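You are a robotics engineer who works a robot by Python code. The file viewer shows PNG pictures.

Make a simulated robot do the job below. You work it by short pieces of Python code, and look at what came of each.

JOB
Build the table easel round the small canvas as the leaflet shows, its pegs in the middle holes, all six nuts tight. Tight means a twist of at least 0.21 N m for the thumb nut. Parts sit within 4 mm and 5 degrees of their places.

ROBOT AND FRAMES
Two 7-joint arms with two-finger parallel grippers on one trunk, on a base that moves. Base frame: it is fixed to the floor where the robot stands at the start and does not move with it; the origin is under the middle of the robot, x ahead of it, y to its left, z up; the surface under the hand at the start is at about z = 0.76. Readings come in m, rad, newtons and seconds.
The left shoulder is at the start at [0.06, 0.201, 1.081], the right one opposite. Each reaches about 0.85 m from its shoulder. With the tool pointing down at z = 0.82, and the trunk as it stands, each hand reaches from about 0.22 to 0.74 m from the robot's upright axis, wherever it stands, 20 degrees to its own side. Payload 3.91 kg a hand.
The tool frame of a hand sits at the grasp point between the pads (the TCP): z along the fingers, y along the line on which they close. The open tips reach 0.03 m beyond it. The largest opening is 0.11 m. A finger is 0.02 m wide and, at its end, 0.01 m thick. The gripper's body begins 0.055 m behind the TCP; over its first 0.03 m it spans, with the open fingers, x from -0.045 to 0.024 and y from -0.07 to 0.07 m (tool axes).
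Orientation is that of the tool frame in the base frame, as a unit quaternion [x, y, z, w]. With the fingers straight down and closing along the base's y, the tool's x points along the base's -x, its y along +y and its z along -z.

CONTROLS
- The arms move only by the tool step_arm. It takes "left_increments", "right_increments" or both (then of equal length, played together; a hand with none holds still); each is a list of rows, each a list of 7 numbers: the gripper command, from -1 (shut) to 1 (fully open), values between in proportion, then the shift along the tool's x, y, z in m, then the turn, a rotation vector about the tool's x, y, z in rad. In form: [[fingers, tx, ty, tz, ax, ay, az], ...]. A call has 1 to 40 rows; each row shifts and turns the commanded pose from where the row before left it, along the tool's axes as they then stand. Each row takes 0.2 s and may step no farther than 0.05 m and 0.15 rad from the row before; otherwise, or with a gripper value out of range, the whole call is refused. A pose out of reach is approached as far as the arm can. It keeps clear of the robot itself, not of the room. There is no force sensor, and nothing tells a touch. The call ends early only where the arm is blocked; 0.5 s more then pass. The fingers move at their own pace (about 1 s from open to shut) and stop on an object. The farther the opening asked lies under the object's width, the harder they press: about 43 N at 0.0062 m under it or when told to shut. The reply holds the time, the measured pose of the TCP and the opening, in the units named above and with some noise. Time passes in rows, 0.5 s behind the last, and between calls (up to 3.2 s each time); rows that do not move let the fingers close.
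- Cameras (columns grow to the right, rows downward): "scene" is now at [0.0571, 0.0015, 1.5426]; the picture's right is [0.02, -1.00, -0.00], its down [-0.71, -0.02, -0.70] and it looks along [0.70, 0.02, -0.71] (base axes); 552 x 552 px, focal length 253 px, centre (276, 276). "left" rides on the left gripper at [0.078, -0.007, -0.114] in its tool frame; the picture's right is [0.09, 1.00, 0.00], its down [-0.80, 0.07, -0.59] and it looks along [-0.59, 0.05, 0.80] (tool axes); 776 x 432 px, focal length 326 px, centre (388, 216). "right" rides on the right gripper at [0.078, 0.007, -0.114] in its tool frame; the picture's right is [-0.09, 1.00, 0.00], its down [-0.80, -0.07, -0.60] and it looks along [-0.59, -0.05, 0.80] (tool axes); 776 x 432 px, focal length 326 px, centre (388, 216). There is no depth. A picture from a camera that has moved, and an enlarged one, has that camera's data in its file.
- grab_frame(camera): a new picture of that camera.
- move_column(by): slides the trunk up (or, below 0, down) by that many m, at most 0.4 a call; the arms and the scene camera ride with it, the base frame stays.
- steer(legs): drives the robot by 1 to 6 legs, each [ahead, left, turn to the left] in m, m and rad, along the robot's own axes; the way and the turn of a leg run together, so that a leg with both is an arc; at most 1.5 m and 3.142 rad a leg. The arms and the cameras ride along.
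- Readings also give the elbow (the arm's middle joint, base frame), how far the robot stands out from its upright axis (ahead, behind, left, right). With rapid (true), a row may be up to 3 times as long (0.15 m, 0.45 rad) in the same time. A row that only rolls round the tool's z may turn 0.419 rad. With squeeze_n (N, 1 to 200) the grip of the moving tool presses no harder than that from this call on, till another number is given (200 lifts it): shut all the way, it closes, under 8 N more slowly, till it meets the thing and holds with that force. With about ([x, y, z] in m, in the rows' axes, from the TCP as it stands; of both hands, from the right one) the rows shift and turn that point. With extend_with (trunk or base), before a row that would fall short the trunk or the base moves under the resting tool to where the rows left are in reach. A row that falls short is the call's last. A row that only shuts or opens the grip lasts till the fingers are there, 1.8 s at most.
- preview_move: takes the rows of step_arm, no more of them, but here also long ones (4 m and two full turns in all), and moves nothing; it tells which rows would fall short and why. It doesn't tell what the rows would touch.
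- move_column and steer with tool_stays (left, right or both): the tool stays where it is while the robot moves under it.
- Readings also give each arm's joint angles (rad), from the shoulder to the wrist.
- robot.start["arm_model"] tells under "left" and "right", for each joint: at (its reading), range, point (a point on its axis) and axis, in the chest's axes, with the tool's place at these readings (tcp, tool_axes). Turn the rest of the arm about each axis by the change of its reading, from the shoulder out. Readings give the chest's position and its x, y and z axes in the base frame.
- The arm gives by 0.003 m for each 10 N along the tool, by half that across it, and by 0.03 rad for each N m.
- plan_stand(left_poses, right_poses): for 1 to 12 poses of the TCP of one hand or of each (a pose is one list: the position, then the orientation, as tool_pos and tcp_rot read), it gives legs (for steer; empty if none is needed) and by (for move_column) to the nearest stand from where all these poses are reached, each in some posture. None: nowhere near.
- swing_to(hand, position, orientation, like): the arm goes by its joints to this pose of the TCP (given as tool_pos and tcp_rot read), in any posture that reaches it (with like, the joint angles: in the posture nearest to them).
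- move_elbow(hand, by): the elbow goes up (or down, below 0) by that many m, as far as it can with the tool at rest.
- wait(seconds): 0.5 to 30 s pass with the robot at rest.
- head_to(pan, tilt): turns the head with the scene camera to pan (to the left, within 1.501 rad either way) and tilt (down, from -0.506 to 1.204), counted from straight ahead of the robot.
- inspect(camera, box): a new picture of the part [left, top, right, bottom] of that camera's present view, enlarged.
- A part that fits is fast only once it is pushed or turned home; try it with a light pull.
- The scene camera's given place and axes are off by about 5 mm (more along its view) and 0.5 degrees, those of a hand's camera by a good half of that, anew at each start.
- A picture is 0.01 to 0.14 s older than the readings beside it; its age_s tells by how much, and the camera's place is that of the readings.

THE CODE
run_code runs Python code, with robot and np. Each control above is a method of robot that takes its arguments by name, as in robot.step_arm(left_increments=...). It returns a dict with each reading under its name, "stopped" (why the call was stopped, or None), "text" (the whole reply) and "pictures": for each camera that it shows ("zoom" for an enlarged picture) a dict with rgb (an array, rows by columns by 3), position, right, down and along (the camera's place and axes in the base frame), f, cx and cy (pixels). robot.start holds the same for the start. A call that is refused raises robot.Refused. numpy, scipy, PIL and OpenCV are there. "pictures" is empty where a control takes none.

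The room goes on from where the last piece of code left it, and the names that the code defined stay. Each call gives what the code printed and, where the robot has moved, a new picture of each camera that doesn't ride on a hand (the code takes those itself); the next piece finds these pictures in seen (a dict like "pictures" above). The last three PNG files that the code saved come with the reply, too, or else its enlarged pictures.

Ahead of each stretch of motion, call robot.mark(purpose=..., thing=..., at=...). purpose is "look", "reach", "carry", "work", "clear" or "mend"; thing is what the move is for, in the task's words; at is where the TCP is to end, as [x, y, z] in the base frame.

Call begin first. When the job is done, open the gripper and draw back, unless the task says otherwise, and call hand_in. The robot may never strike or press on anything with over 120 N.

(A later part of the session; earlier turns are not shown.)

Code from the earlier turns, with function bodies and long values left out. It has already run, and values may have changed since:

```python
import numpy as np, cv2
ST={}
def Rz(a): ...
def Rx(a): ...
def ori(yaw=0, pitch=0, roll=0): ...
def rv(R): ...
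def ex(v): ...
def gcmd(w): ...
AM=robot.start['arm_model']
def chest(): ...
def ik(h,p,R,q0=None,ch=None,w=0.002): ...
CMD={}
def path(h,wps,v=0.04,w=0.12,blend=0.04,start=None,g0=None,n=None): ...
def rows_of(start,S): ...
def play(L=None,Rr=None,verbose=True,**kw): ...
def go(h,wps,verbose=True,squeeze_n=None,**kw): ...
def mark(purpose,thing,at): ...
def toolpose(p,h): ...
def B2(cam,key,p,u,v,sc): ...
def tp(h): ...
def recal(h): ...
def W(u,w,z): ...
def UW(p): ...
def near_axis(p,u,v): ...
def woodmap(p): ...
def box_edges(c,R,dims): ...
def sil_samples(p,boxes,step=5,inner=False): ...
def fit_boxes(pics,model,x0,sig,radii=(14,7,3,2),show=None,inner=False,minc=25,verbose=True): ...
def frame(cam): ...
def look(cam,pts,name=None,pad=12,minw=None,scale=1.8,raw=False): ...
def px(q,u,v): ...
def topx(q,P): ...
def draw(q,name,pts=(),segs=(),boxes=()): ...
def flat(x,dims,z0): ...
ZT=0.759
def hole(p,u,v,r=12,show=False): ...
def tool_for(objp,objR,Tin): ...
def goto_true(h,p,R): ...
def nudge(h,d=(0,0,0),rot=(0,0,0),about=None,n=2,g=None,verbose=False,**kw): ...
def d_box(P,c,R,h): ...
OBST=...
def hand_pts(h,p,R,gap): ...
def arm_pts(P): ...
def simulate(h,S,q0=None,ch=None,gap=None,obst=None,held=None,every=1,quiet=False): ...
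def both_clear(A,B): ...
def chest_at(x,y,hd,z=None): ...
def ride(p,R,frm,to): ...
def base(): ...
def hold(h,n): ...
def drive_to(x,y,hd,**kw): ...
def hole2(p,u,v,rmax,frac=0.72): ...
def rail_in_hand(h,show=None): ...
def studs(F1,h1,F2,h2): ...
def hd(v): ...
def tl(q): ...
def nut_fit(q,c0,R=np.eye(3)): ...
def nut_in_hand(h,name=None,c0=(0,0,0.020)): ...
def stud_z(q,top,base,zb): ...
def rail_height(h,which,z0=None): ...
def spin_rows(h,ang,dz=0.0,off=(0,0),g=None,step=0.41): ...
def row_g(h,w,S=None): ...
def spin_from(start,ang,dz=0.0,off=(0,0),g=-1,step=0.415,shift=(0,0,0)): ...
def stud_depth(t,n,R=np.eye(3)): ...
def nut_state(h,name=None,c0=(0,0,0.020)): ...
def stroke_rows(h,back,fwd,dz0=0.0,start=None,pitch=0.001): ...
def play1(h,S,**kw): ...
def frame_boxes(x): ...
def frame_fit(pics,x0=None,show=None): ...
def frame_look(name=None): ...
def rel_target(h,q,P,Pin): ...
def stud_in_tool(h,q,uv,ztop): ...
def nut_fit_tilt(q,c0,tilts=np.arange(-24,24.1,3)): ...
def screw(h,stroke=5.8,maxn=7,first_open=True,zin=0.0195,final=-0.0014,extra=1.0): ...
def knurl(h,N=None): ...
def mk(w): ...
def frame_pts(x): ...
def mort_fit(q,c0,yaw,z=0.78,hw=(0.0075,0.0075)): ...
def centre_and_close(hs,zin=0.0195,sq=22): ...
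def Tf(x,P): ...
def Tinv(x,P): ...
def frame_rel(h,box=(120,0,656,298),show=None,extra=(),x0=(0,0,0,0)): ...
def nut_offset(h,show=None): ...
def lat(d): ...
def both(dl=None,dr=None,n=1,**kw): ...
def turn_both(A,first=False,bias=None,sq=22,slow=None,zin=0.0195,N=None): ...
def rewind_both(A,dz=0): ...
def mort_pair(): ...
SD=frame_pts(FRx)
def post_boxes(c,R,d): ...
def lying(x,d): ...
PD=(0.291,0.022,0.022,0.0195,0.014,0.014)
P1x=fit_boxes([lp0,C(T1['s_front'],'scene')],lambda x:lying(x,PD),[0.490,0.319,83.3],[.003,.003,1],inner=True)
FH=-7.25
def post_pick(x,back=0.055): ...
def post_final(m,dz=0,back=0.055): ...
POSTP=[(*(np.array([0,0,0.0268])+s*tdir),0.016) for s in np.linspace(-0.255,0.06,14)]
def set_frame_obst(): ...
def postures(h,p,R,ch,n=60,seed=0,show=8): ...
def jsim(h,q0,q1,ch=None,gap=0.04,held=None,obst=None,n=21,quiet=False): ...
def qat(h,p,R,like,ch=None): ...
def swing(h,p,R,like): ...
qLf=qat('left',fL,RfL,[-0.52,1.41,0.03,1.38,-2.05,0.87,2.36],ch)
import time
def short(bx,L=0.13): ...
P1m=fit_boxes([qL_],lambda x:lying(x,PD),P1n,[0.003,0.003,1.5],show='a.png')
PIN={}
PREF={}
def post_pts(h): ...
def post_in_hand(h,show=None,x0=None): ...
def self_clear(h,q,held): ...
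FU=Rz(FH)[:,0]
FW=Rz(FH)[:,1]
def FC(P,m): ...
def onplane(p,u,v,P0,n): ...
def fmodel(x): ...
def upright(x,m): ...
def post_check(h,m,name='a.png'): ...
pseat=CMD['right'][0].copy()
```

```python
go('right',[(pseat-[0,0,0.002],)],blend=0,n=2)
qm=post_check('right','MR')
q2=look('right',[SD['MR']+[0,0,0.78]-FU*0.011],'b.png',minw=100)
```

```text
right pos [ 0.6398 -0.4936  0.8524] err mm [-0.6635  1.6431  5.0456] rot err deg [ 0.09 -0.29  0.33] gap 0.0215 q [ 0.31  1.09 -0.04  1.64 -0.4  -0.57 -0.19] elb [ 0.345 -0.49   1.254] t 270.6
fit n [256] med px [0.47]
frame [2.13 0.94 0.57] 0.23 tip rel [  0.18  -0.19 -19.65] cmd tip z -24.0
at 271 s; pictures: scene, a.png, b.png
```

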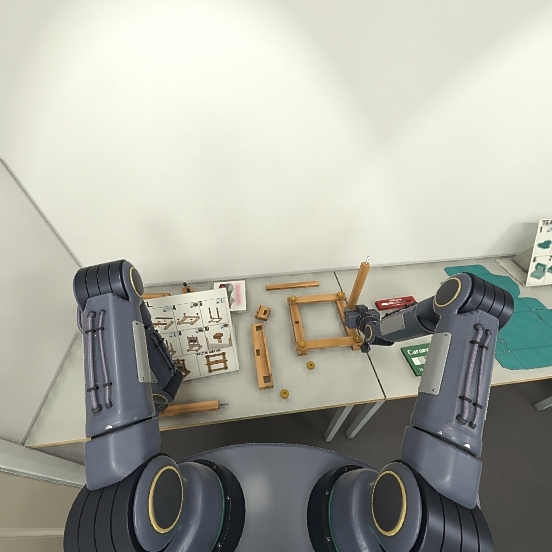

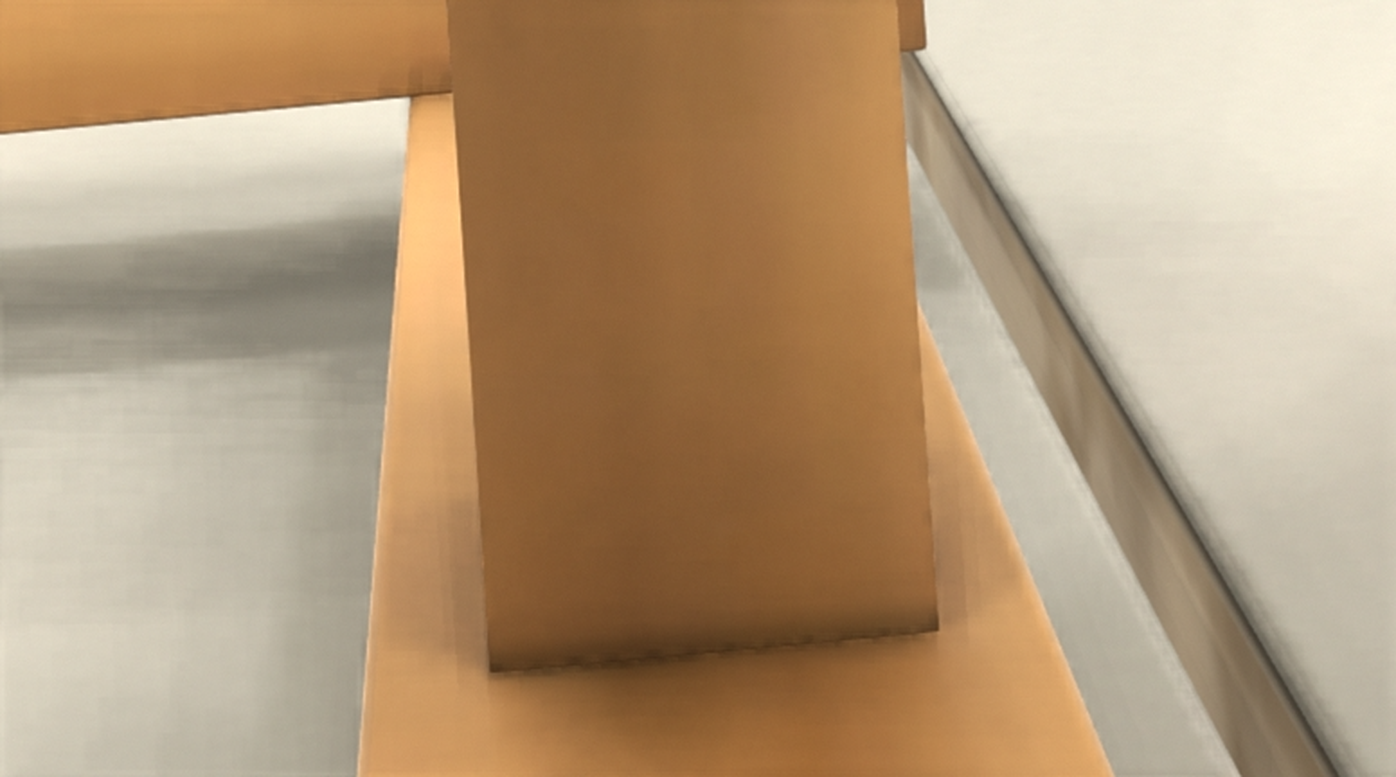

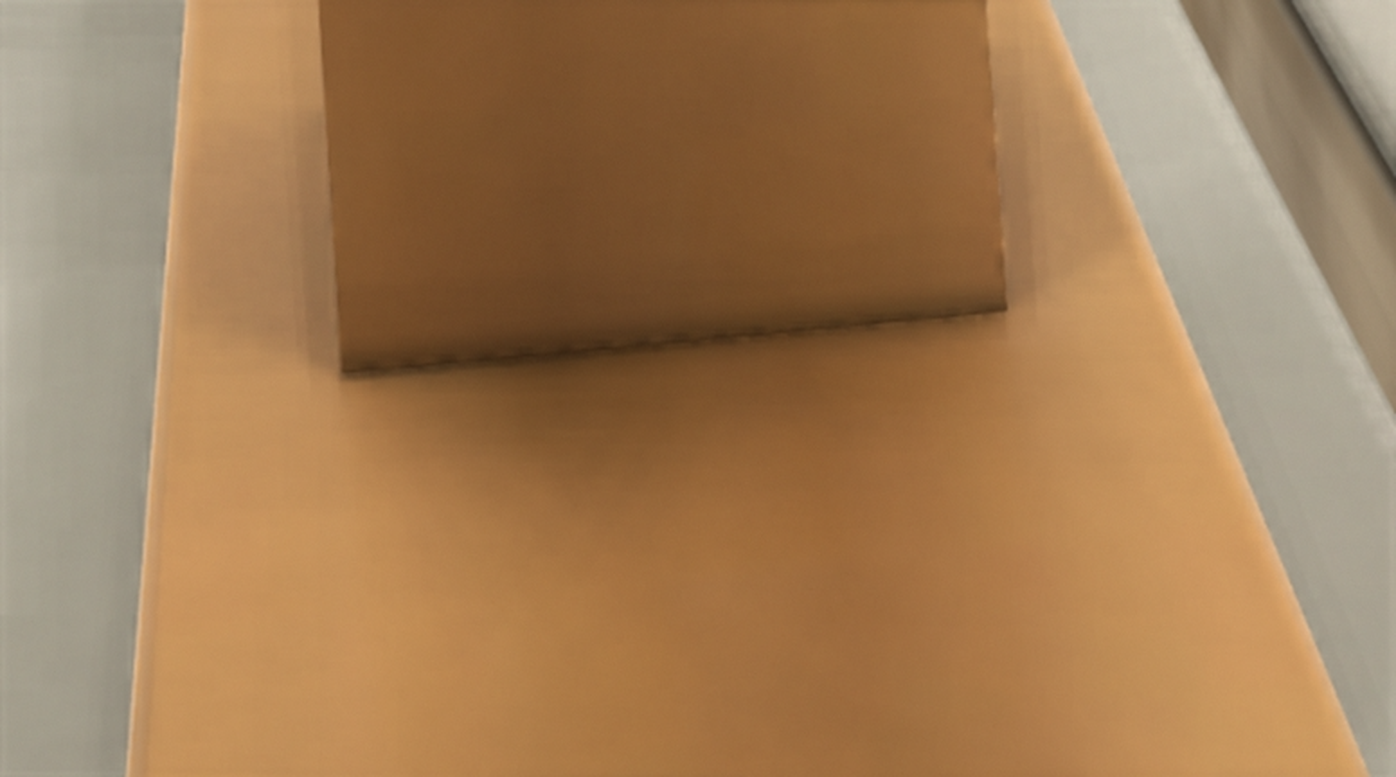

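```python
OBST['postR']=(np.r_[SD['MR'][:2],0.78+0.16],Rz(FH),np.array([0.011,0.011,0.16]))
pR,RR_=CMD['right']
SRo=path('right',[(pR+[0,0,0.005]-RR_[:,2]*0.06,RR_),((0.50,-0.58,0.97),ori(0,50))]);qR=simulate('right',SRo,gap=0.05);B=simulate.pts
pf,Rf=post_final(SD['ML'],0.05)
def qtrace(h,S,q0=None,ch=None):
    q=np.array(ST[h+'_joint angles'] if q0 is None else q0,float);o=[q]
    for p_,R_,g_ in S: q=ik(h,p_,R_,q,ch)[0];o.append(q)
    return np.array(o)
pL,RL_=CMD['left']
for mid,Rm in(((0.48,-0.14,0.93),ori(-60,5)),((0.49,-0.12,0.93),ori(-85,25)),((0.49,-0.14,0.95),ori(-30,-10))):
    S=path('left',[(pL+[0,0,0.09],),(mid,Rm),(pf,Rf)],w=0.13);simulate('left',S,held=POSTP,gap=0.022,obst={'chest':(chest()[0]+chest()[1]@[0,0,-0.15],chest()[1],np.array([0.18,0.1,0.13]))})
    Q=qtrace('left',S);print('  max dq',np.abs(np.diff(Q,axis=0)).max(0).round(2),'min|q6|',np.abs(Q[:,5]).min().round(2),'self',round(min(self_clear('left',q,POSTP) for q in Q),3),both_clear(simulate.pts,B[-1:]))
    print('  ',robot.preview_move(left_increments=rows_of(CMD['left'],S))['text'])
o=postures('left',pf,Rf,None)
```

```text
right n 8 ik err 0.0 q end [ 0.75  0.58  0.13  1.89 -1.47 -0.37  0.52] min margin [1.5  0.98 2.42 0.75 1.39 1.4  2.48] elb [ 0.184 -0.523  1.364] | near: {'hand-postR': (12, 0)}
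left n 24 ik err 0.0 q end [-1.21  1.73 -1.04  1.43 -0.3   0.06  1.6 ] min margin [1.04 0.33 1.53 0.37 0.87 1.32 1.4 ] elb [ 0.247 -0.223  1.197] | near: {'arm-chest': (-27, 23), 'hand-table': (16, 0), 'held-table': (6, 0), 'held-fr1': (29, 23), 'held-fr3': (29, 19), 'held-nutFL': (25, 19)}
  max dq [0.18 0.13 0.21 0.1  0.16 0.14 0.19] min|q6| 0.02 self 0.122 (22, 23)
   every row is in reach
left n 25 ik err 0.0 q end [-1.24  1.8  -1.12  1.43  0.87  0.08  0.51] min margin [1.01 0.26 1.45 0.36 0.87 1.32 2.49] elb [ 0.234 -0.227  1.178] | near: {'arm-chest': (-34, 24), 'hand-table': (16, 0), 'held-table': (6, 0), 'held-fr1': (29, 24), 'held-fr3': (35, 20), 'held-nutFL': (31, 20)}
  max dq [0.19 0.16 0.19 0.12 0.2  0.16 0.13] min|q6| 0.02 self 0.122 (4, 24)
   every row is in reach
left n 24 ik err 0.0 q end [-1.2   1.72 -1.02  1.43 -0.53  0.06  1.82] min margin [1.05 0.34 1.55 0.38 0.87 1.09 1.18] elb [ 0.25  -0.222  1.201] | near: {'arm-chest': (-25, 23), 'hand-table': (15, 0), 'held-table': (6, 0), 'held-fr1': (29, 23), 'held-fr3': (34, 19), 'held-nutFL': (27, 19)}
  max dq [0.13 0.17 0.18 0.08 0.21 0.12 0.16] min|q6| 0.05 self 0.122 (26, 23)
   every row is in reach
   [-0.38  1.37  0.25  1.43  1.   -1.02 -0.9 ] elb [ 0.49 -0.06  1.25] margin 0.69 clear 0.17
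   [-0.71  1.36 -0.21  1.43  1.25 -0.71 -0.71] elb [ 0.41 -0.13  1.28] margin 0.7 clear 0.17
   [-0.53  1.35  0.05  1.43 -2.02  0.89  2.33] elb [ 0.46 -0.09  1.27] margin 0.67 clear 0.17
   [-0.15  1.48  0.61  1.43  0.79 -1.24 -1.09] elb [ 0.53 -0.01  1.19] margin 0.58 clear 0.167
   [-1.    1.5  -0.66  1.43 -1.61  0.37  2.55] elb [ 0.32 -0.19  1.26] margin 0.45 clear 0.17
   [-1.11  1.6  -0.85  1.43  1.75 -0.2  -0.63] elb [ 0.28 -0.21  1.23] margin 0.45 clear 0.17
   [ 0.09  1.74  1.04  1.43 -2.71  1.46  1.73] elb [0.54 0.03 1.08] margin 0.16 clear 0.108
   [-1.18  1.69 -0.98  1.43  2.18 -0.09 -0.93] elb [ 0.26 -0.22  1.21] margin 0.37 clear 0.17
at 271 s; pictures: scene
```

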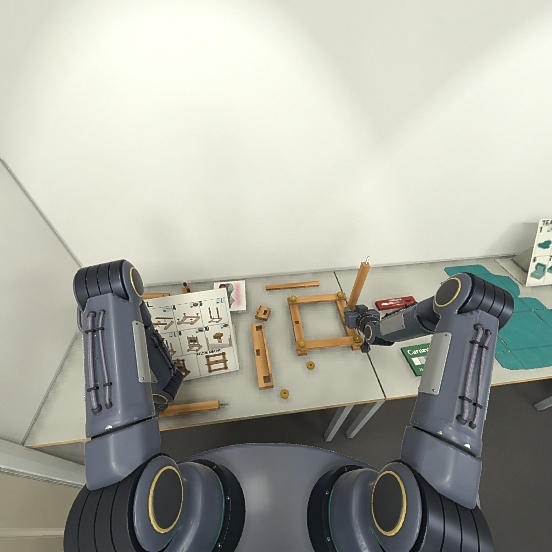

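```python
mark('clear','post',(0.50,-0.58,0.97))
go('right',[(pR+[0,0,0.004],RR_,gcmd(0.05))],blend=0,n=1,verbose=False)
print(ST['right_finger_gap'])
pR=CMD['right'][0]
SRo=path('right',[(pR-RR_[:,2]*0.06,RR_),((0.50,-0.60,0.97),ori(0,50))])
SL=path('left',[(pL+[0,0,0.09],),((0.48,-0.14,0.93),ori(-60,5))],w=0.13)
qR=simulate('right',SRo,gap=0.05);B=simulate.pts;qL=simulate('left',SL,held=POSTP,gap=0.022);print(both_clear(simulate.pts,B))
assert ST['right_finger_gap']>0.035
mark('carry','post',post_final(SD['ML'])[0])
play(SL,SRo)
for dz in(0.05,0.10):
    pf,Rf=post_final(SD['ML'],dz);qf=qat('left',pf,Rf,qLf);print(qf.round(2));jsim('left',ST['left_joint angles'],qf,gap=0.022,held=POSTP);print(both_clear(jsim.pts,B[-1:]))
qs=look('scene',[SD['MR']+[0,0,0.76],SD['MR']+[0,0,1.12]],None,pad=8)
x=fit_boxes([qs],lambda x:upright(x,'MR')[:1],[0,0,0,0,0,0],[0.0005,0.0005,0.0003,1,1,2],radii=(7,3,2),show='b.png');print(x[:3]*1000,x[3:])
```

```text
0.0498
right n 8 ik err 0.0 q end [ 0.73  0.59  0.07  1.83 -1.58 -0.41  0.65] min margin [1.53 0.99 2.43 0.77 1.28 1.4  2.36] elb [ 0.189 -0.524  1.362] | near: {'hand-postR': (12, 0)}
left n 14 ik err 0.0 q end [-0.31  0.81  0.16  2.02 -0.85  0.55  0.41] min margin [1.94 1.01 2.19 0.37 0.87 1.32 2.6 ] elb [0.441 0.057 1.386] | near: {'hand-table': (16, 0), 'held-table': (6, 0)}
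(247, 13)
left pos [ 0.4775 -0.1389  0.9306] err mm [-2.5  1.1  0.6] rot err deg [-0.2  -0.31 -0.05] gap 0.0002 q [-0.34  0.8   0.12  2.04 -0.83  0.52  0.4 ] elb [0.434 0.055 1.39 ] t 275.3
right pos [ 0.4998 -0.6     0.97  ] err mm [-0.2  0.   0. ] rot err deg [0.16 0.05 0.2 ] gap 0.0498 q [ 0.87  0.6   0.26  1.83 -1.65 -0.33  0.65] elb [ 0.168 -0.537  1.354] t 275.3
[-0.53  1.35  0.04  1.44 -2.03  0.88  2.35]
left swing mid [ 0.584 -0.194  0.898] zmin 0.895 | near: {'held-table': (43, 15), 'held-fr1': (26, 19), 'held-fr3': (43, 15), 'held-nutFL': (46, 16)}
(222, 20)
[-0.55  1.23  0.06  1.49 -1.95  0.88  2.25]
left swing mid [ 0.582 -0.196  0.92 ] zmin 0.919 | near: {'held-nutFL': (59, 15)}
(225, 20)
fit n [120] med px [0.06]
[ 0.003   0.0023 -0.0034] [ 0.0372  0.0014 -1.8756]
at 275 s; pictures: scene, b.png
```

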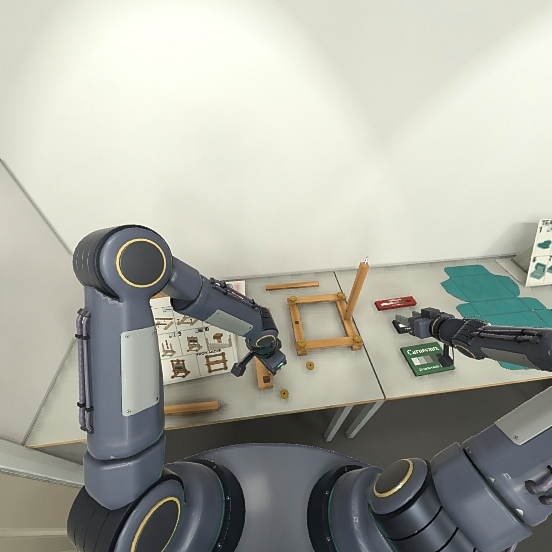

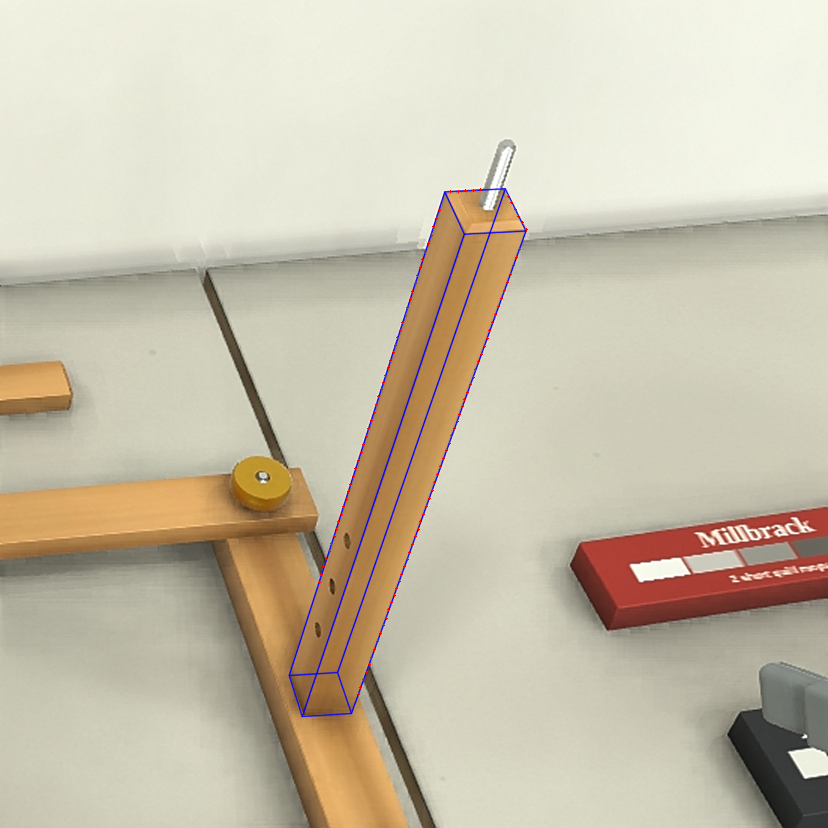

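```python
t=Rz(P1x[2])[:,0];c=np.r_[P1x[:2],0.77]
qs=look('scene',[c-t*0.33,c-t*0.05],'a.png',pad=15)
draw(qs,'a.png',boxes=lying(P1m,PD))
ql=look('left',[CMD['left'][0]],'l.png',minw=776)
print(ST['left_finger_gap'])
```

```text
0.0002
at 275 s; pictures: a.png, l.png
```

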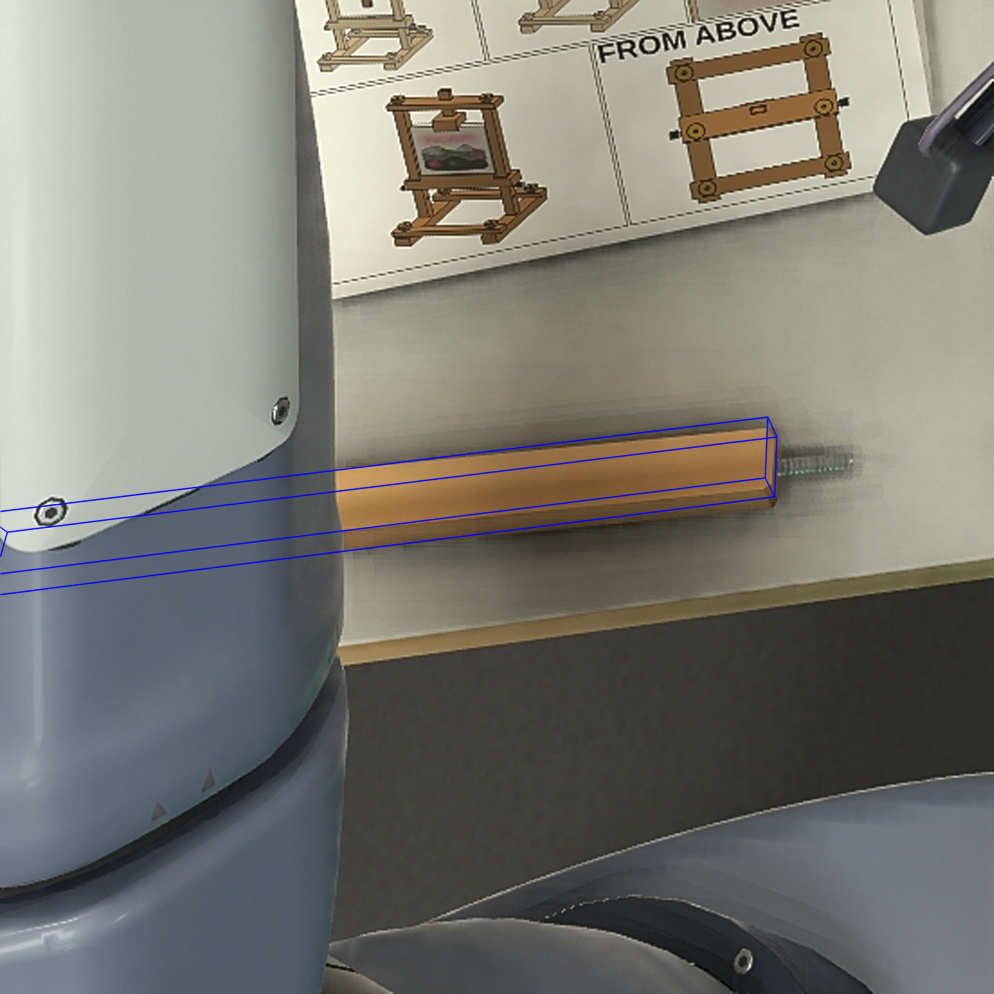

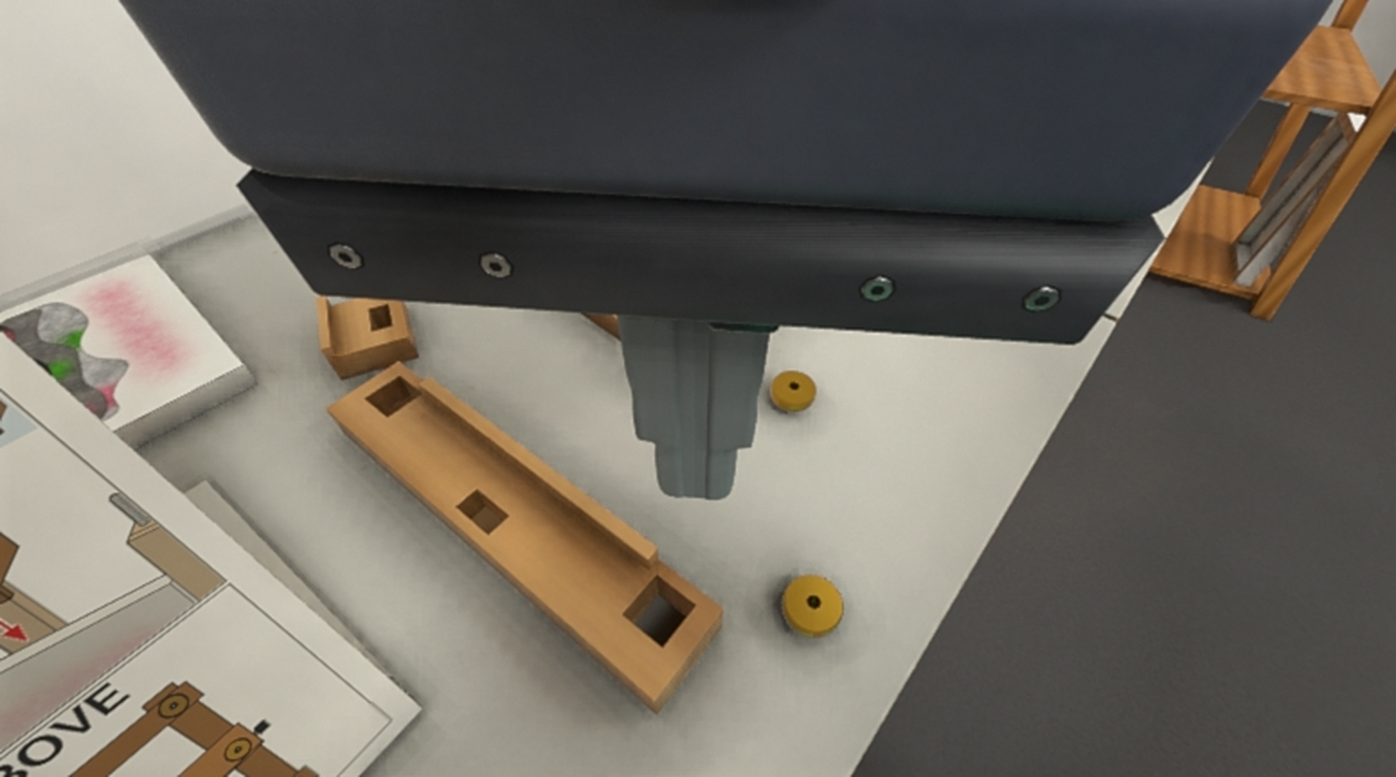

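```python
P1e=P1m+[-0.0005,0,-0.6];pkL,RkL=post_pick(P1e);preL=pkL-RkL[:,2]*0.05+np.array([0,0,0.015])
S=path('left',[((0.475,0.10,0.90),ori(-90,-28),gcmd(0.05)),(preL,RkL)],w=0.14,v=0.045);simulate('left',S)
mark('mend','post',pkL);play(S,None)
qL_=look('left',[np.r_[P1x[:2],0.77]+Rz(P1x[2])[:,0]*0.03,np.r_[P1x[:2],0.77]-Rz(P1x[2])[:,0]*0.12],'l.png',pad=40)
P1n=fit_boxes([qL_],lambda x:lying(x,PD),P1e,[0.004,0.004,2],radii=(20,14,7,3,2),show='a.png');print(P1n,P1m)
```

```text
left n 11 ik err 0.0 q end [ 0.07  0.93 -0.35  2.26 -1.84  0.69  0.16] min margin [1.94 1.13 2.22 0.39 1.03 1.23 2.65] elb [0.498 0.121 1.325] | near: {}
left pos [0.4775 0.2207 0.8486] err mm [-0.6879  1.7685  0.6891] rot err deg [ 0.14 -0.21 -0.23] gap 0.0502 q [ 0.04  0.94 -0.38  2.26 -1.85  0.67  0.18] elb [0.498 0.117 1.328] t 278.1
fit n [113] med px [0.23]
[ 0.4963  0.3174 81.9462] [ 0.4911  0.3172 83.3731]
at 278 s; pictures: scene, l.png, a.png
```

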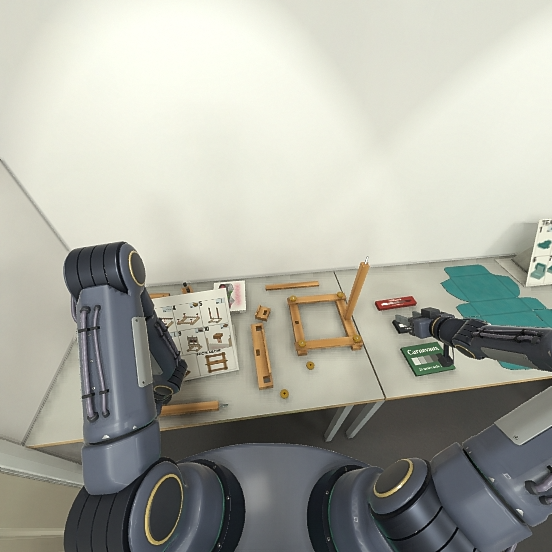

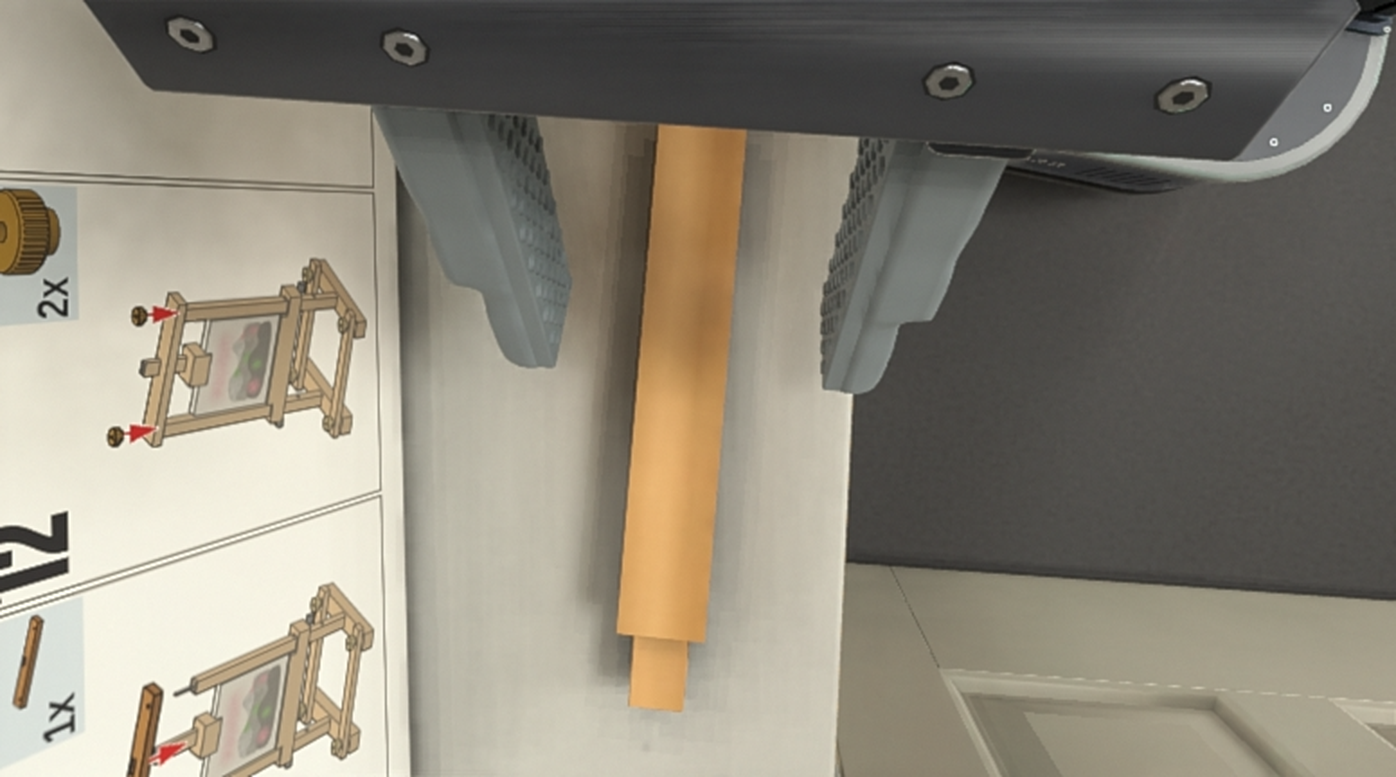

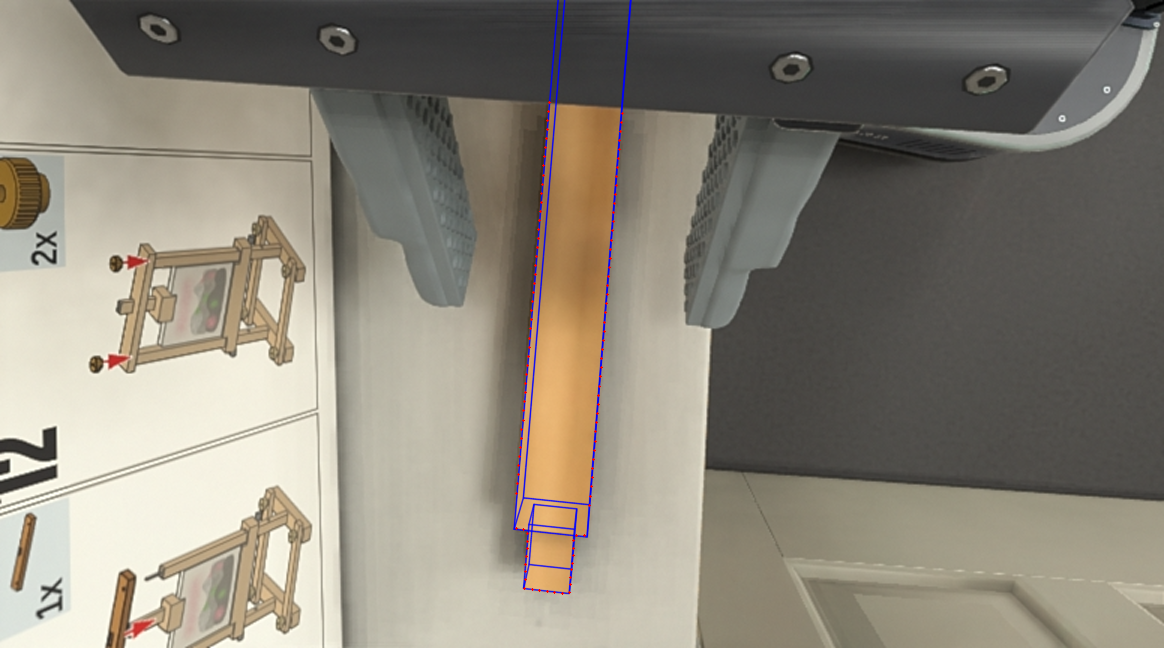

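```python
pkL,RkL=post_pick(P1n,back=0.056);pkL=pkL-[0,0,0.0025]
oL=CMD['left'][0]-toolpose(qL_['raw'],'left')[0]
SL=path('left',[(pkL+oL-RkL[:,2]*0.02+[0,0,0.005],RkL,gcmd(0.038)),(pkL+oL,RkL,None,0.015)],blend=0.02)
play(SL+row_g('left',0,SL),None,squeeze_n=200)
h='left';q=look(h,post_pts(h),None,pad=20);PREF[h]=q
x=fit_boxes([q],lambda x:lying(x,PD),P1n,[0.003,0.003,1.5],show='a.png')
a,A=toolpose(q['raw'],h);PIN[h]=(A.T@(np.r_[x[:2],ZT+0.011]-a),A.T@Rz(x[2]));print(h,x,PIN[h][0].round(4),PIN[h][1][:,0].round(4))
mark('carry','post',post_final(SD['ML'])[0])
go('left',[(CMD['left'][0]+[0,0,0.03],)],v=0.015,blend=0.015)
x,m,q=post_in_hand('left','l.png')
```

```text
left pos [0.4842 0.2443 0.7895] err mm [-0.9801 -1.333   1.2575] rot err deg [ 0.32 -0.05  0.05] gap 0.0216 q [ 0.19  1.11 -0.38  2.13 -2.04  0.67  0.31] elb [0.53  0.133 1.26 ] t 279.8
fit n [117] med px [0.23]
left [ 0.4964  0.3164 81.6987] [0.0474 0.0005 0.059 ] [0.8166 0.0058 0.5772]
left pos [0.4847 0.2466 0.8186] err mm [-0.4801  0.967   0.3575] rot err deg [ 0.32 -0.05  0.05] gap 0.0215 q [ 0.15  1.02 -0.4   2.19 -1.99  0.66  0.25] elb [0.513 0.132 1.293] t 281.8
fit n [108] med px [0.17]
left slip mm [-0.55 -0.07  0.04] deg [0.89 0.03]
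at 282 s; pictures: scene, a.png, l.png
```

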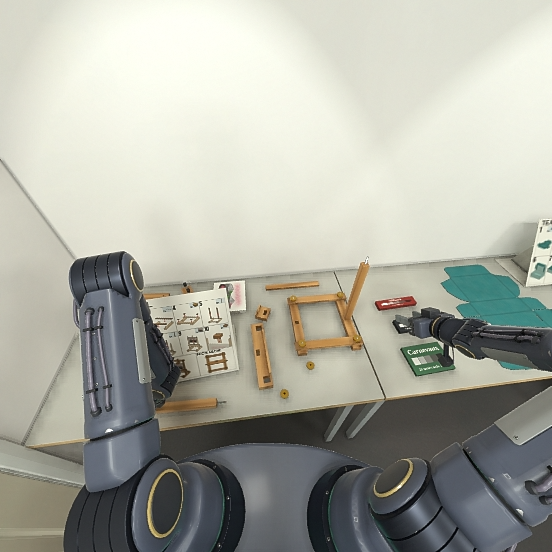

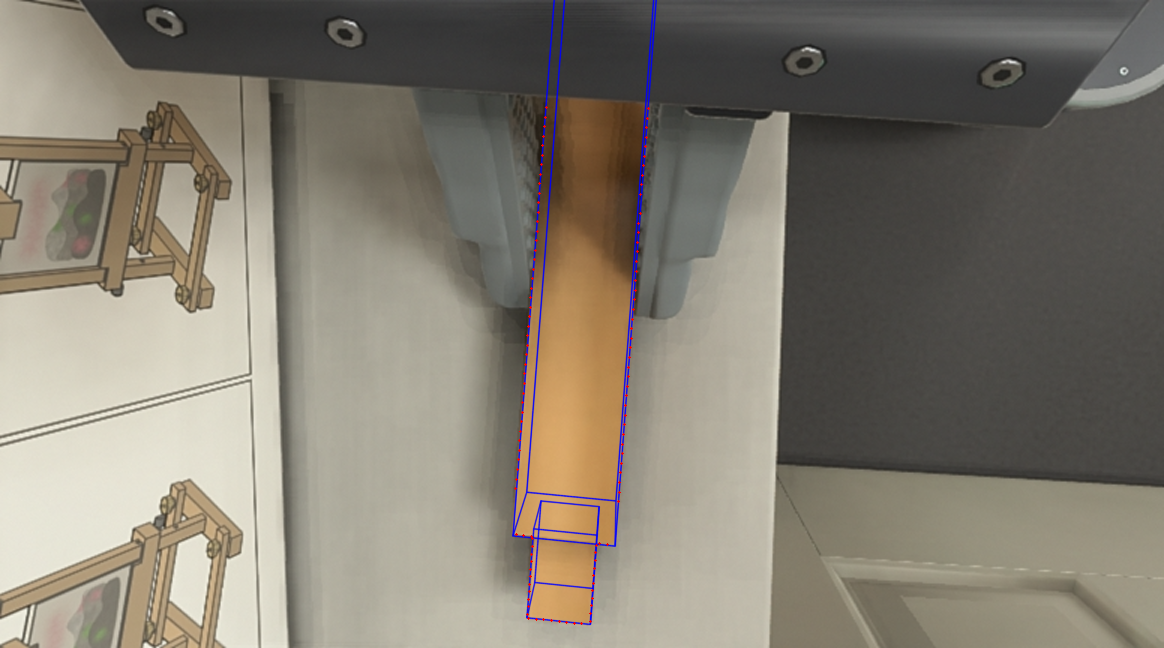

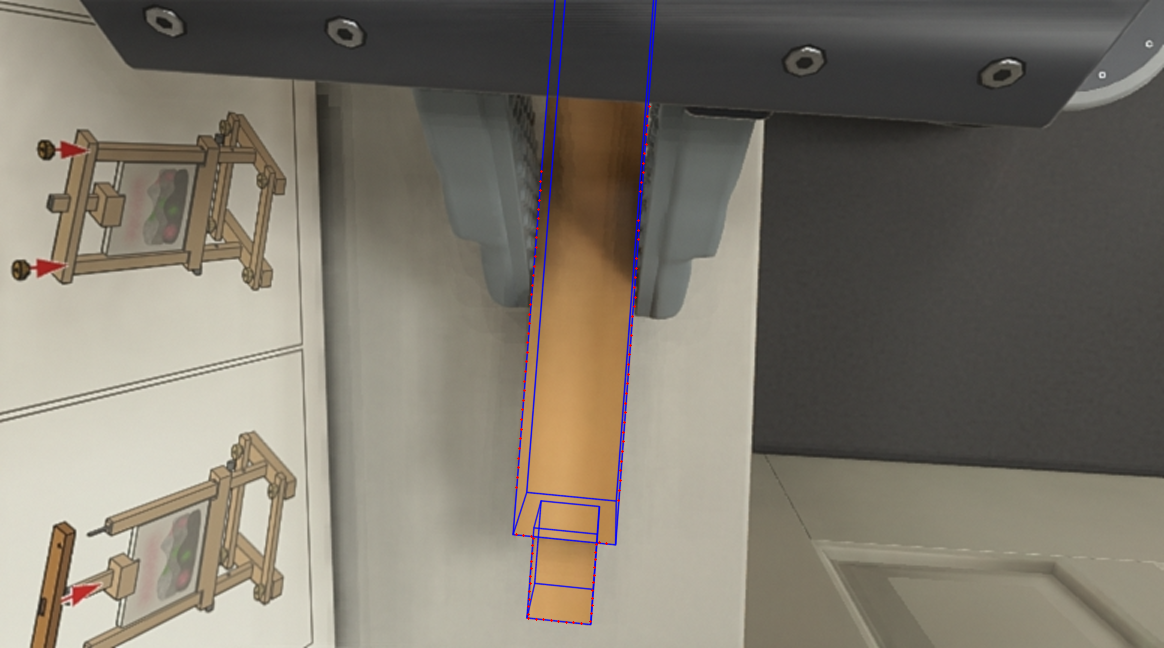

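```python
pL=CMD['left'][0]
SL=path('left',[((0.483,0.20,0.875),ori(-95,-22)),((0.48,-0.14,0.93),ori(-62,10))],w=0.10,v=0.032)
simulate('left',SL,held=POSTP,gap=0.022)
assert min(v[0] for k,v in simulate.best.items() if 'table' not in k[1])>0.025
play(SL,None)
x,m,q=post_in_hand('left','l.png')
for dz in(0.05,0.10):
    pf,Rf=post_final(SD['ML'],dz);qf=qat('left',pf,Rf,qLf);print(qf.round(2));jsim('left',ST['left_joint angles'],qf,gap=0.022,held=POSTP)
```

```text
left n 16 ik err 0.0 q end [-0.35  0.78  0.08  2.08 -0.89  0.4   0.41] min margin [1.9  1.08 2.17 0.37 0.89 1.38 2.59] elb [0.431 0.055 1.396] | near: {'hand-table': (37, 0), 'held-table': (26, 0)}
left pos [ 0.4769 -0.1394  0.9306] err mm [-3.1  0.6  0.6] rot err deg [-0.02 -0.03 -0.08] gap 0.0216 q [-0.4   0.77  0.02  2.09 -0.83  0.37  0.37] elb [0.42  0.047 1.398] t 285.5
fit n [74] med px [0.12]
left slip mm [-0.54 -0.05  0.42] deg [0.92 0.02]
[-0.53  1.35  0.04  1.44 -2.03  0.88  2.35]
left swing mid [ 0.579 -0.195  0.897] zmin 0.893 | near: {'held-table': (42, 15), 'held-fr1': (25, 18), 'held-fr3': (40, 15), 'held-nutFL': (43, 16)}
[-0.55  1.23  0.06  1.48 -1.94  0.88  2.25]
left swing mid [ 0.577 -0.197  0.918] zmin 0.918 | near: {'held-nutFL': (56, 15)}
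at 286 s; pictures: scene, l.png
```

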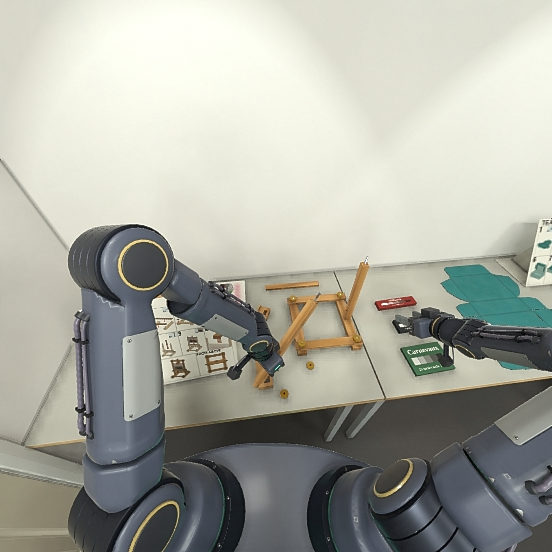

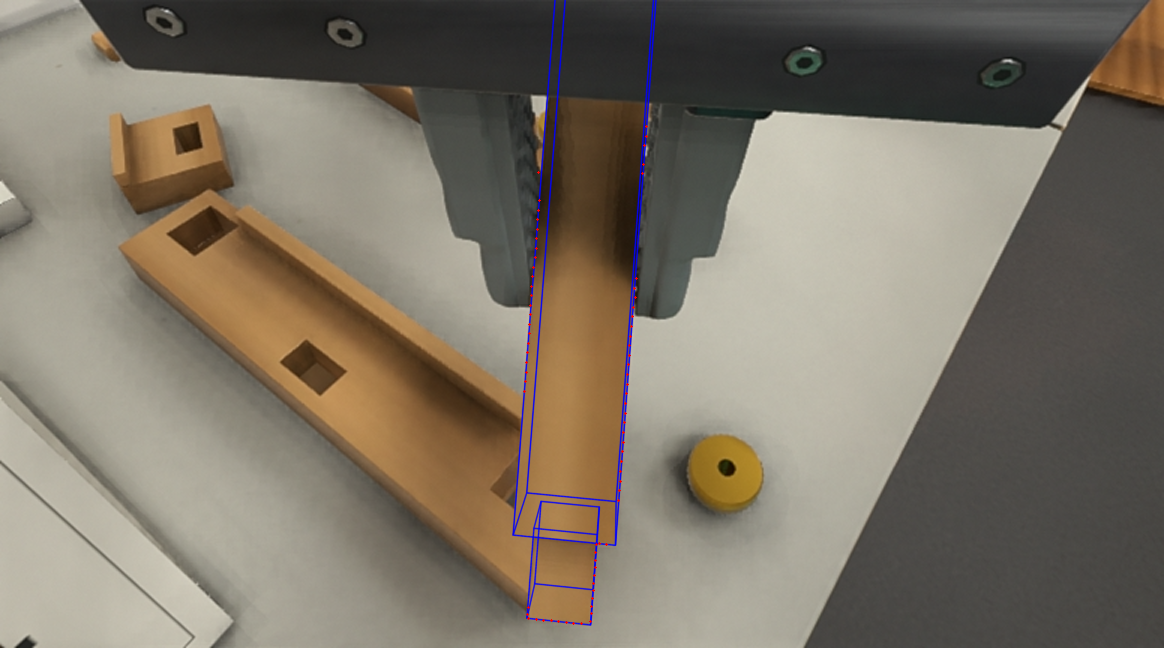

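```python
QSH1=look('left',[(0.48,-0.11,0.77),(0.80,-0.2,0.77),(0.72,-0.11,0.77)],None,pad=20)
pf,Rf=post_final(SD['ML'],0.08);qf=qat('left',pf,Rf,qLf)
try:
    swing('left',pf,Rf,qf)
except robot.Refused as e: print(e)
```

```text
it found no way there; nothing moved
at 286 s; pictures: scene, 645_zoom.png
```

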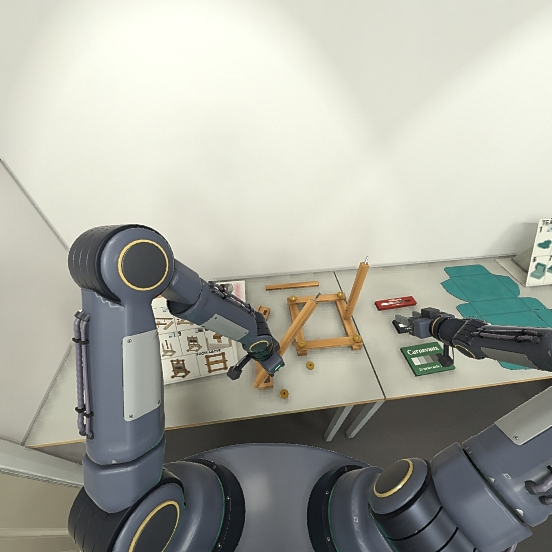

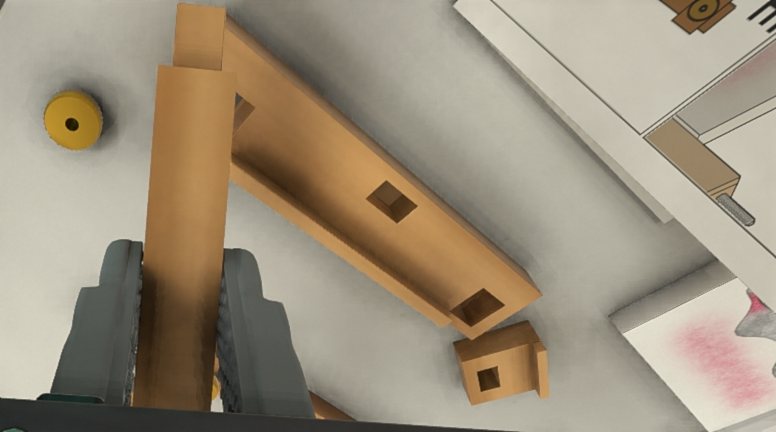

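```python
def jac(h,q):
    m=AM[h];R=np.eye(3);t=np.zeros(3);P=[];A=[]
    for i in range(7):
        a=np.array(m['axis'][i]);a=a/np.linalg.norm(a);p=np.array(m['point'][i]);P.append(R@p+t);A.append(R@a)
        Ri=ex(a*(q[i]-m['at'][i]));t=R@(p-Ri@p)+t;R=R@Ri
    T=np.array(m['tool_axes']).T;U,_,V=np.linalg.svd(T);T=U@V;x=R@np.array(m['tcp'])+t;P=np.array(P);A=np.array(A)
    return x,R@T,np.vstack([np.cross(A,x-P).T,A.T]),P
def qfast(h,S,q0=None,ch=None):
    c,Cm=ch if ch is not None else chest();q=np.array(ST[h+'_joint angles'] if q0 is None else q0,float);o=[q];E=[]
    for p_,R_,g_ in S:
        pl=Cm.T@(p_-c);Rl=Cm.T@R_
        for it in range(3):
            x,R,J,P=jac(h,q);e=np.r_[pl-x,rv(Rl@R.T)];Wt=np.array([1,1,1,.3,.3,.3])
            Jw=J*Wt[:,None];q=q+Jw.T@np.linalg.solve(Jw@Jw.T+1e-6*np.eye(6),e*Wt)
        o.append(q);E.append(Cm@P[3]+c)
    return np.array(o),np.array(E)
pf,Rf=post_final(SD['ML'],0.05);rs=np.random.RandomState(0);res=[];p0,R0=CMD['left']
t0=time.time()
for i in range(150):
    mid=(p0+pf)/2+rs.uniform(-1,1,3)*[0.08,0.06,0.03]+[0,0,0.03];Rm=ori(rs.uniform(-75,20),rs.uniform(-5,75),rs.uniform(-30,30))
    S=path('left',[(mid,Rm),(pf,Rf)],w=0.11,v=0.035);Q,E=qfast('left',S);res.append((Q[-1][0],len(S),mid,Rm,Q[-1]))
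print(time.time()-t0)
res.sort(key=lambda r:-r[0]+0.01*r[1])
for r in res[:8]: print(r[1],r[2].round(3),r[3][:,2].round(2),r[4].round(2))
```

```text
10.452385663986206
21 [ 0.54  -0.158  0.93 ] [ 0.4  -0.86 -0.32] [-0.89  1.43 -0.48  1.44  1.39 -0.51 -0.61]
24 [ 0.592 -0.171  0.952] [ 0.45 -0.85 -0.28] [-0.93  1.45 -0.54  1.44  1.43 -0.47 -0.59]
22 [ 0.623 -0.266  0.965] [ 0.39 -0.87 -0.29] [-0.98  1.48 -0.62  1.44  1.49 -0.39 -0.57]
21 [ 0.591 -0.276  0.936] [ 0.47 -0.84 -0.28] [-1.1   1.59 -0.82  1.44  1.68 -0.22 -0.58]
14 [ 0.54  -0.211  0.971] [ 0.25 -0.12 -0.96] [-1.21  1.73 -1.03  1.44 -0.47  0.05  1.77]
14 [ 0.608 -0.217  0.973] [ 0.47 -0.12 -0.88] [-1.21  1.73 -1.03  1.44 -0.46  0.05  1.75]
14 [ 0.517 -0.253  0.941] [ 0.35 -0.16 -0.92] [-1.21  1.73 -1.03  1.44 -0.4   0.05  1.7 ]
14 [ 0.525 -0.226  0.938] [ 0.25 -0.15 -0.96] [-1.21  1.73 -1.03  1.44 -0.37  0.05  1.67]
at 286 s; pictures: none, as the robot has not moved
```

```python
OBST['shelf']=(np.array([0.596,-0.137,0.775]),Rz(-3.5),np.array([0.123,0.025,0.016]))
for mid,Rm in(((0.54,-0.16,0.94),ori(-65,60)),((0.54,-0.16,0.94),ori(-65,70)),((0.54,-0.16,0.94),ori(-72,62)),((0.54,-0.16,0.94),ori(-65,65,15)),((0.54,-0.16,0.94),ori(-65,65,-15))):
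    S=path('left',[(mid,Rm),(pf,Rf)],w=0.12,v=0.035);simulate('left',S,held=POSTP,gap=0.022)
    Q,E=qfast('left',S);print('  max dq',np.abs(np.diff(Q,axis=0)).max(0).round(2),'q6',Q[::2,5].round(2),'self',round(min(self_clear('left',q,POSTP) for q in Q),3),Q[-1].round(2))
```

```text
left n 18 ik err 0.0 q end [-0.87  1.42 -0.46  1.44  1.38 -0.53 -0.61] min margin [1.36 0.64 2.08 0.41 1.48 1.02 2.39] elb [ 0.363 -0.165  1.278] | near: {'held-fr1': (29, 17), 'held-fr3': (45, 12), 'held-nutFL': (37, 12)}
  max dq [0.13 0.18 0.23 0.14 0.48 0.26 0.36] q6 [ 0.37  0.2  -0.29 -0.7  -1.01 -1.01 -0.86 -0.65 -0.35 -0.19] self 0.113 [-1.12  1.61 -0.86  1.44  1.74 -0.19 -0.61]
left n 20 ik err 0.0 q end [-0.73  1.37 -0.24  1.44  1.26 -0.69 -0.69] min margin [1.52 0.69 2.13 0.38 1.6  0.79 2.31] elb [ 0.406 -0.134  1.282] | near: {'held-fr1': (29, 19), 'held-nutFL': (39, 14)}
  max dq [0.13 0.08 0.21 0.14 0.32 0.27 0.21] q6 [ 0.37  0.2  -0.3  -0.71 -1.06 -1.3  -1.2  -1.   -0.77 -0.52 -0.44] self 0.068 [-0.95  1.46 -0.57  1.44  1.45 -0.44 -0.58]
left n 20 ik err 0.0 q end [-0.78  1.38 -0.32  1.44  1.3  -0.63 -0.66] min margin [1.46 0.68 2.22 0.44 1.56 1.06 2.34] elb [ 0.39  -0.146  1.282] | near: {'held-fr1': (29, 19), 'held-fr3': (45, 13), 'held-nutFL': (36, 13)}
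  max dq [0.09 0.09 0.16 0.13 0.33 0.23 0.19] q6 [ 0.37  0.22 -0.2  -0.58 -0.89 -1.01 -0.94 -0.83 -0.68 -0.47 -0.4 ] self 0.119 [-0.97  1.48 -0.61  1.44  1.48 -0.4  -0.58]
left n 21 ik err 0.0 q end [-0.79  1.38 -0.33  1.44  1.31 -0.62 -0.65] min margin [1.45 0.68 2.03 0.38 1.55 0.82 2.35] elb [ 0.388 -0.147  1.282] | near: {'held-fr1': (29, 20), 'held-nutFL': (44, 14)}
  max dq [0.18 0.08 0.26 0.12 0.36 0.28 0.21] q6 [ 0.37  0.2  -0.32 -0.72 -1.06 -1.28 -1.17 -0.99 -0.79 -0.56 -0.31] self 0.073 [-1.04  1.53 -0.71  1.44  1.56 -0.32 -0.56]
left n 18 ik err 0.0 q end [-0.8   1.39 -0.35  1.44  1.32 -0.61 -0.65] min margin [1.44 0.67 2.2  0.41 1.54 0.98 2.35] elb [ 0.385 -0.15   1.281] | near: {'held-fr1': (29, 17), 'held-fr3': (43, 12), 'held-nutFL': (34, 12)}
  max dq [0.11 0.11 0.15 0.15 0.41 0.23 0.24] q6 [ 0.37  0.2  -0.23 -0.61 -0.94 -1.08 -0.93 -0.73 -0.46 -0.33] self 0.111 [-1.03  1.52 -0.7   1.44  1.55 -0.33 -0.56]
at 286 s; pictures: none, as the robot has not moved
```

```python
c,R=PIN['left'];Rf=ori(FH,55);tgt=np.r_[SD['ML'][:2],0.78+0.0195+0.0045]-Rf@c
S=path('left',[((0.54,-0.16,0.94),ori(-72,62)),(tgt+[0,0,0.04],Rf),(tgt,Rf,None,0.014)],w=0.115,v=0.035)
simulate('left',S,held=POSTP,gap=0.022)
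play(S,None)
qm=post_check('left','ML')
qs=look('scene',[SD['ML']+[0,0,0.76],SD['ML']+[0,0,1.12]],None,pad=8)
x=fit_boxes([qs],lambda x:upright(x,'ML')[:1],[0,0,0.024,0,0,0],[0.003,0.003,0.002,0.7,0.7,0.3],radii=(7,3,2),show='b.png');print(x[:3]*1000,x[3:])
```

```text
left n 23 ik err 0.0 q end [-0.79  1.45 -0.36  1.4   1.29 -0.61 -0.6 ] min margin [1.43 0.61 2.18 0.44 1.53 1.07 2.35] elb [ 0.387 -0.158  1.262] | near: {'held-table': (26, 22), 'held-fr1': (5, 22), 'held-nutFL': (43, 13)}
left pos [ 0.6636 -0.2955  0.8783] err mm [-1.362  -0.5544  1.6334] rot err deg [-0.04 -0.03 -0.14] gap 0.0215 q [-0.97  1.54 -0.62  1.42  1.43 -0.4  -0.49] elb [ 0.328 -0.193  1.249] t 290.6
fit n [217] med px [0.42]
frame [ 5.12  0.14 -0.22] -0.07 tip rel [-4.45 -0.55  4.8 ] cmd tip z 4.5
fit n [69] med px [0.14]
[ 0.4761 -2.0435 18.9766] [ 0.0577 -0.2815 -0.0544]
at 291 s; pictures: scene, a.png, b.png
```

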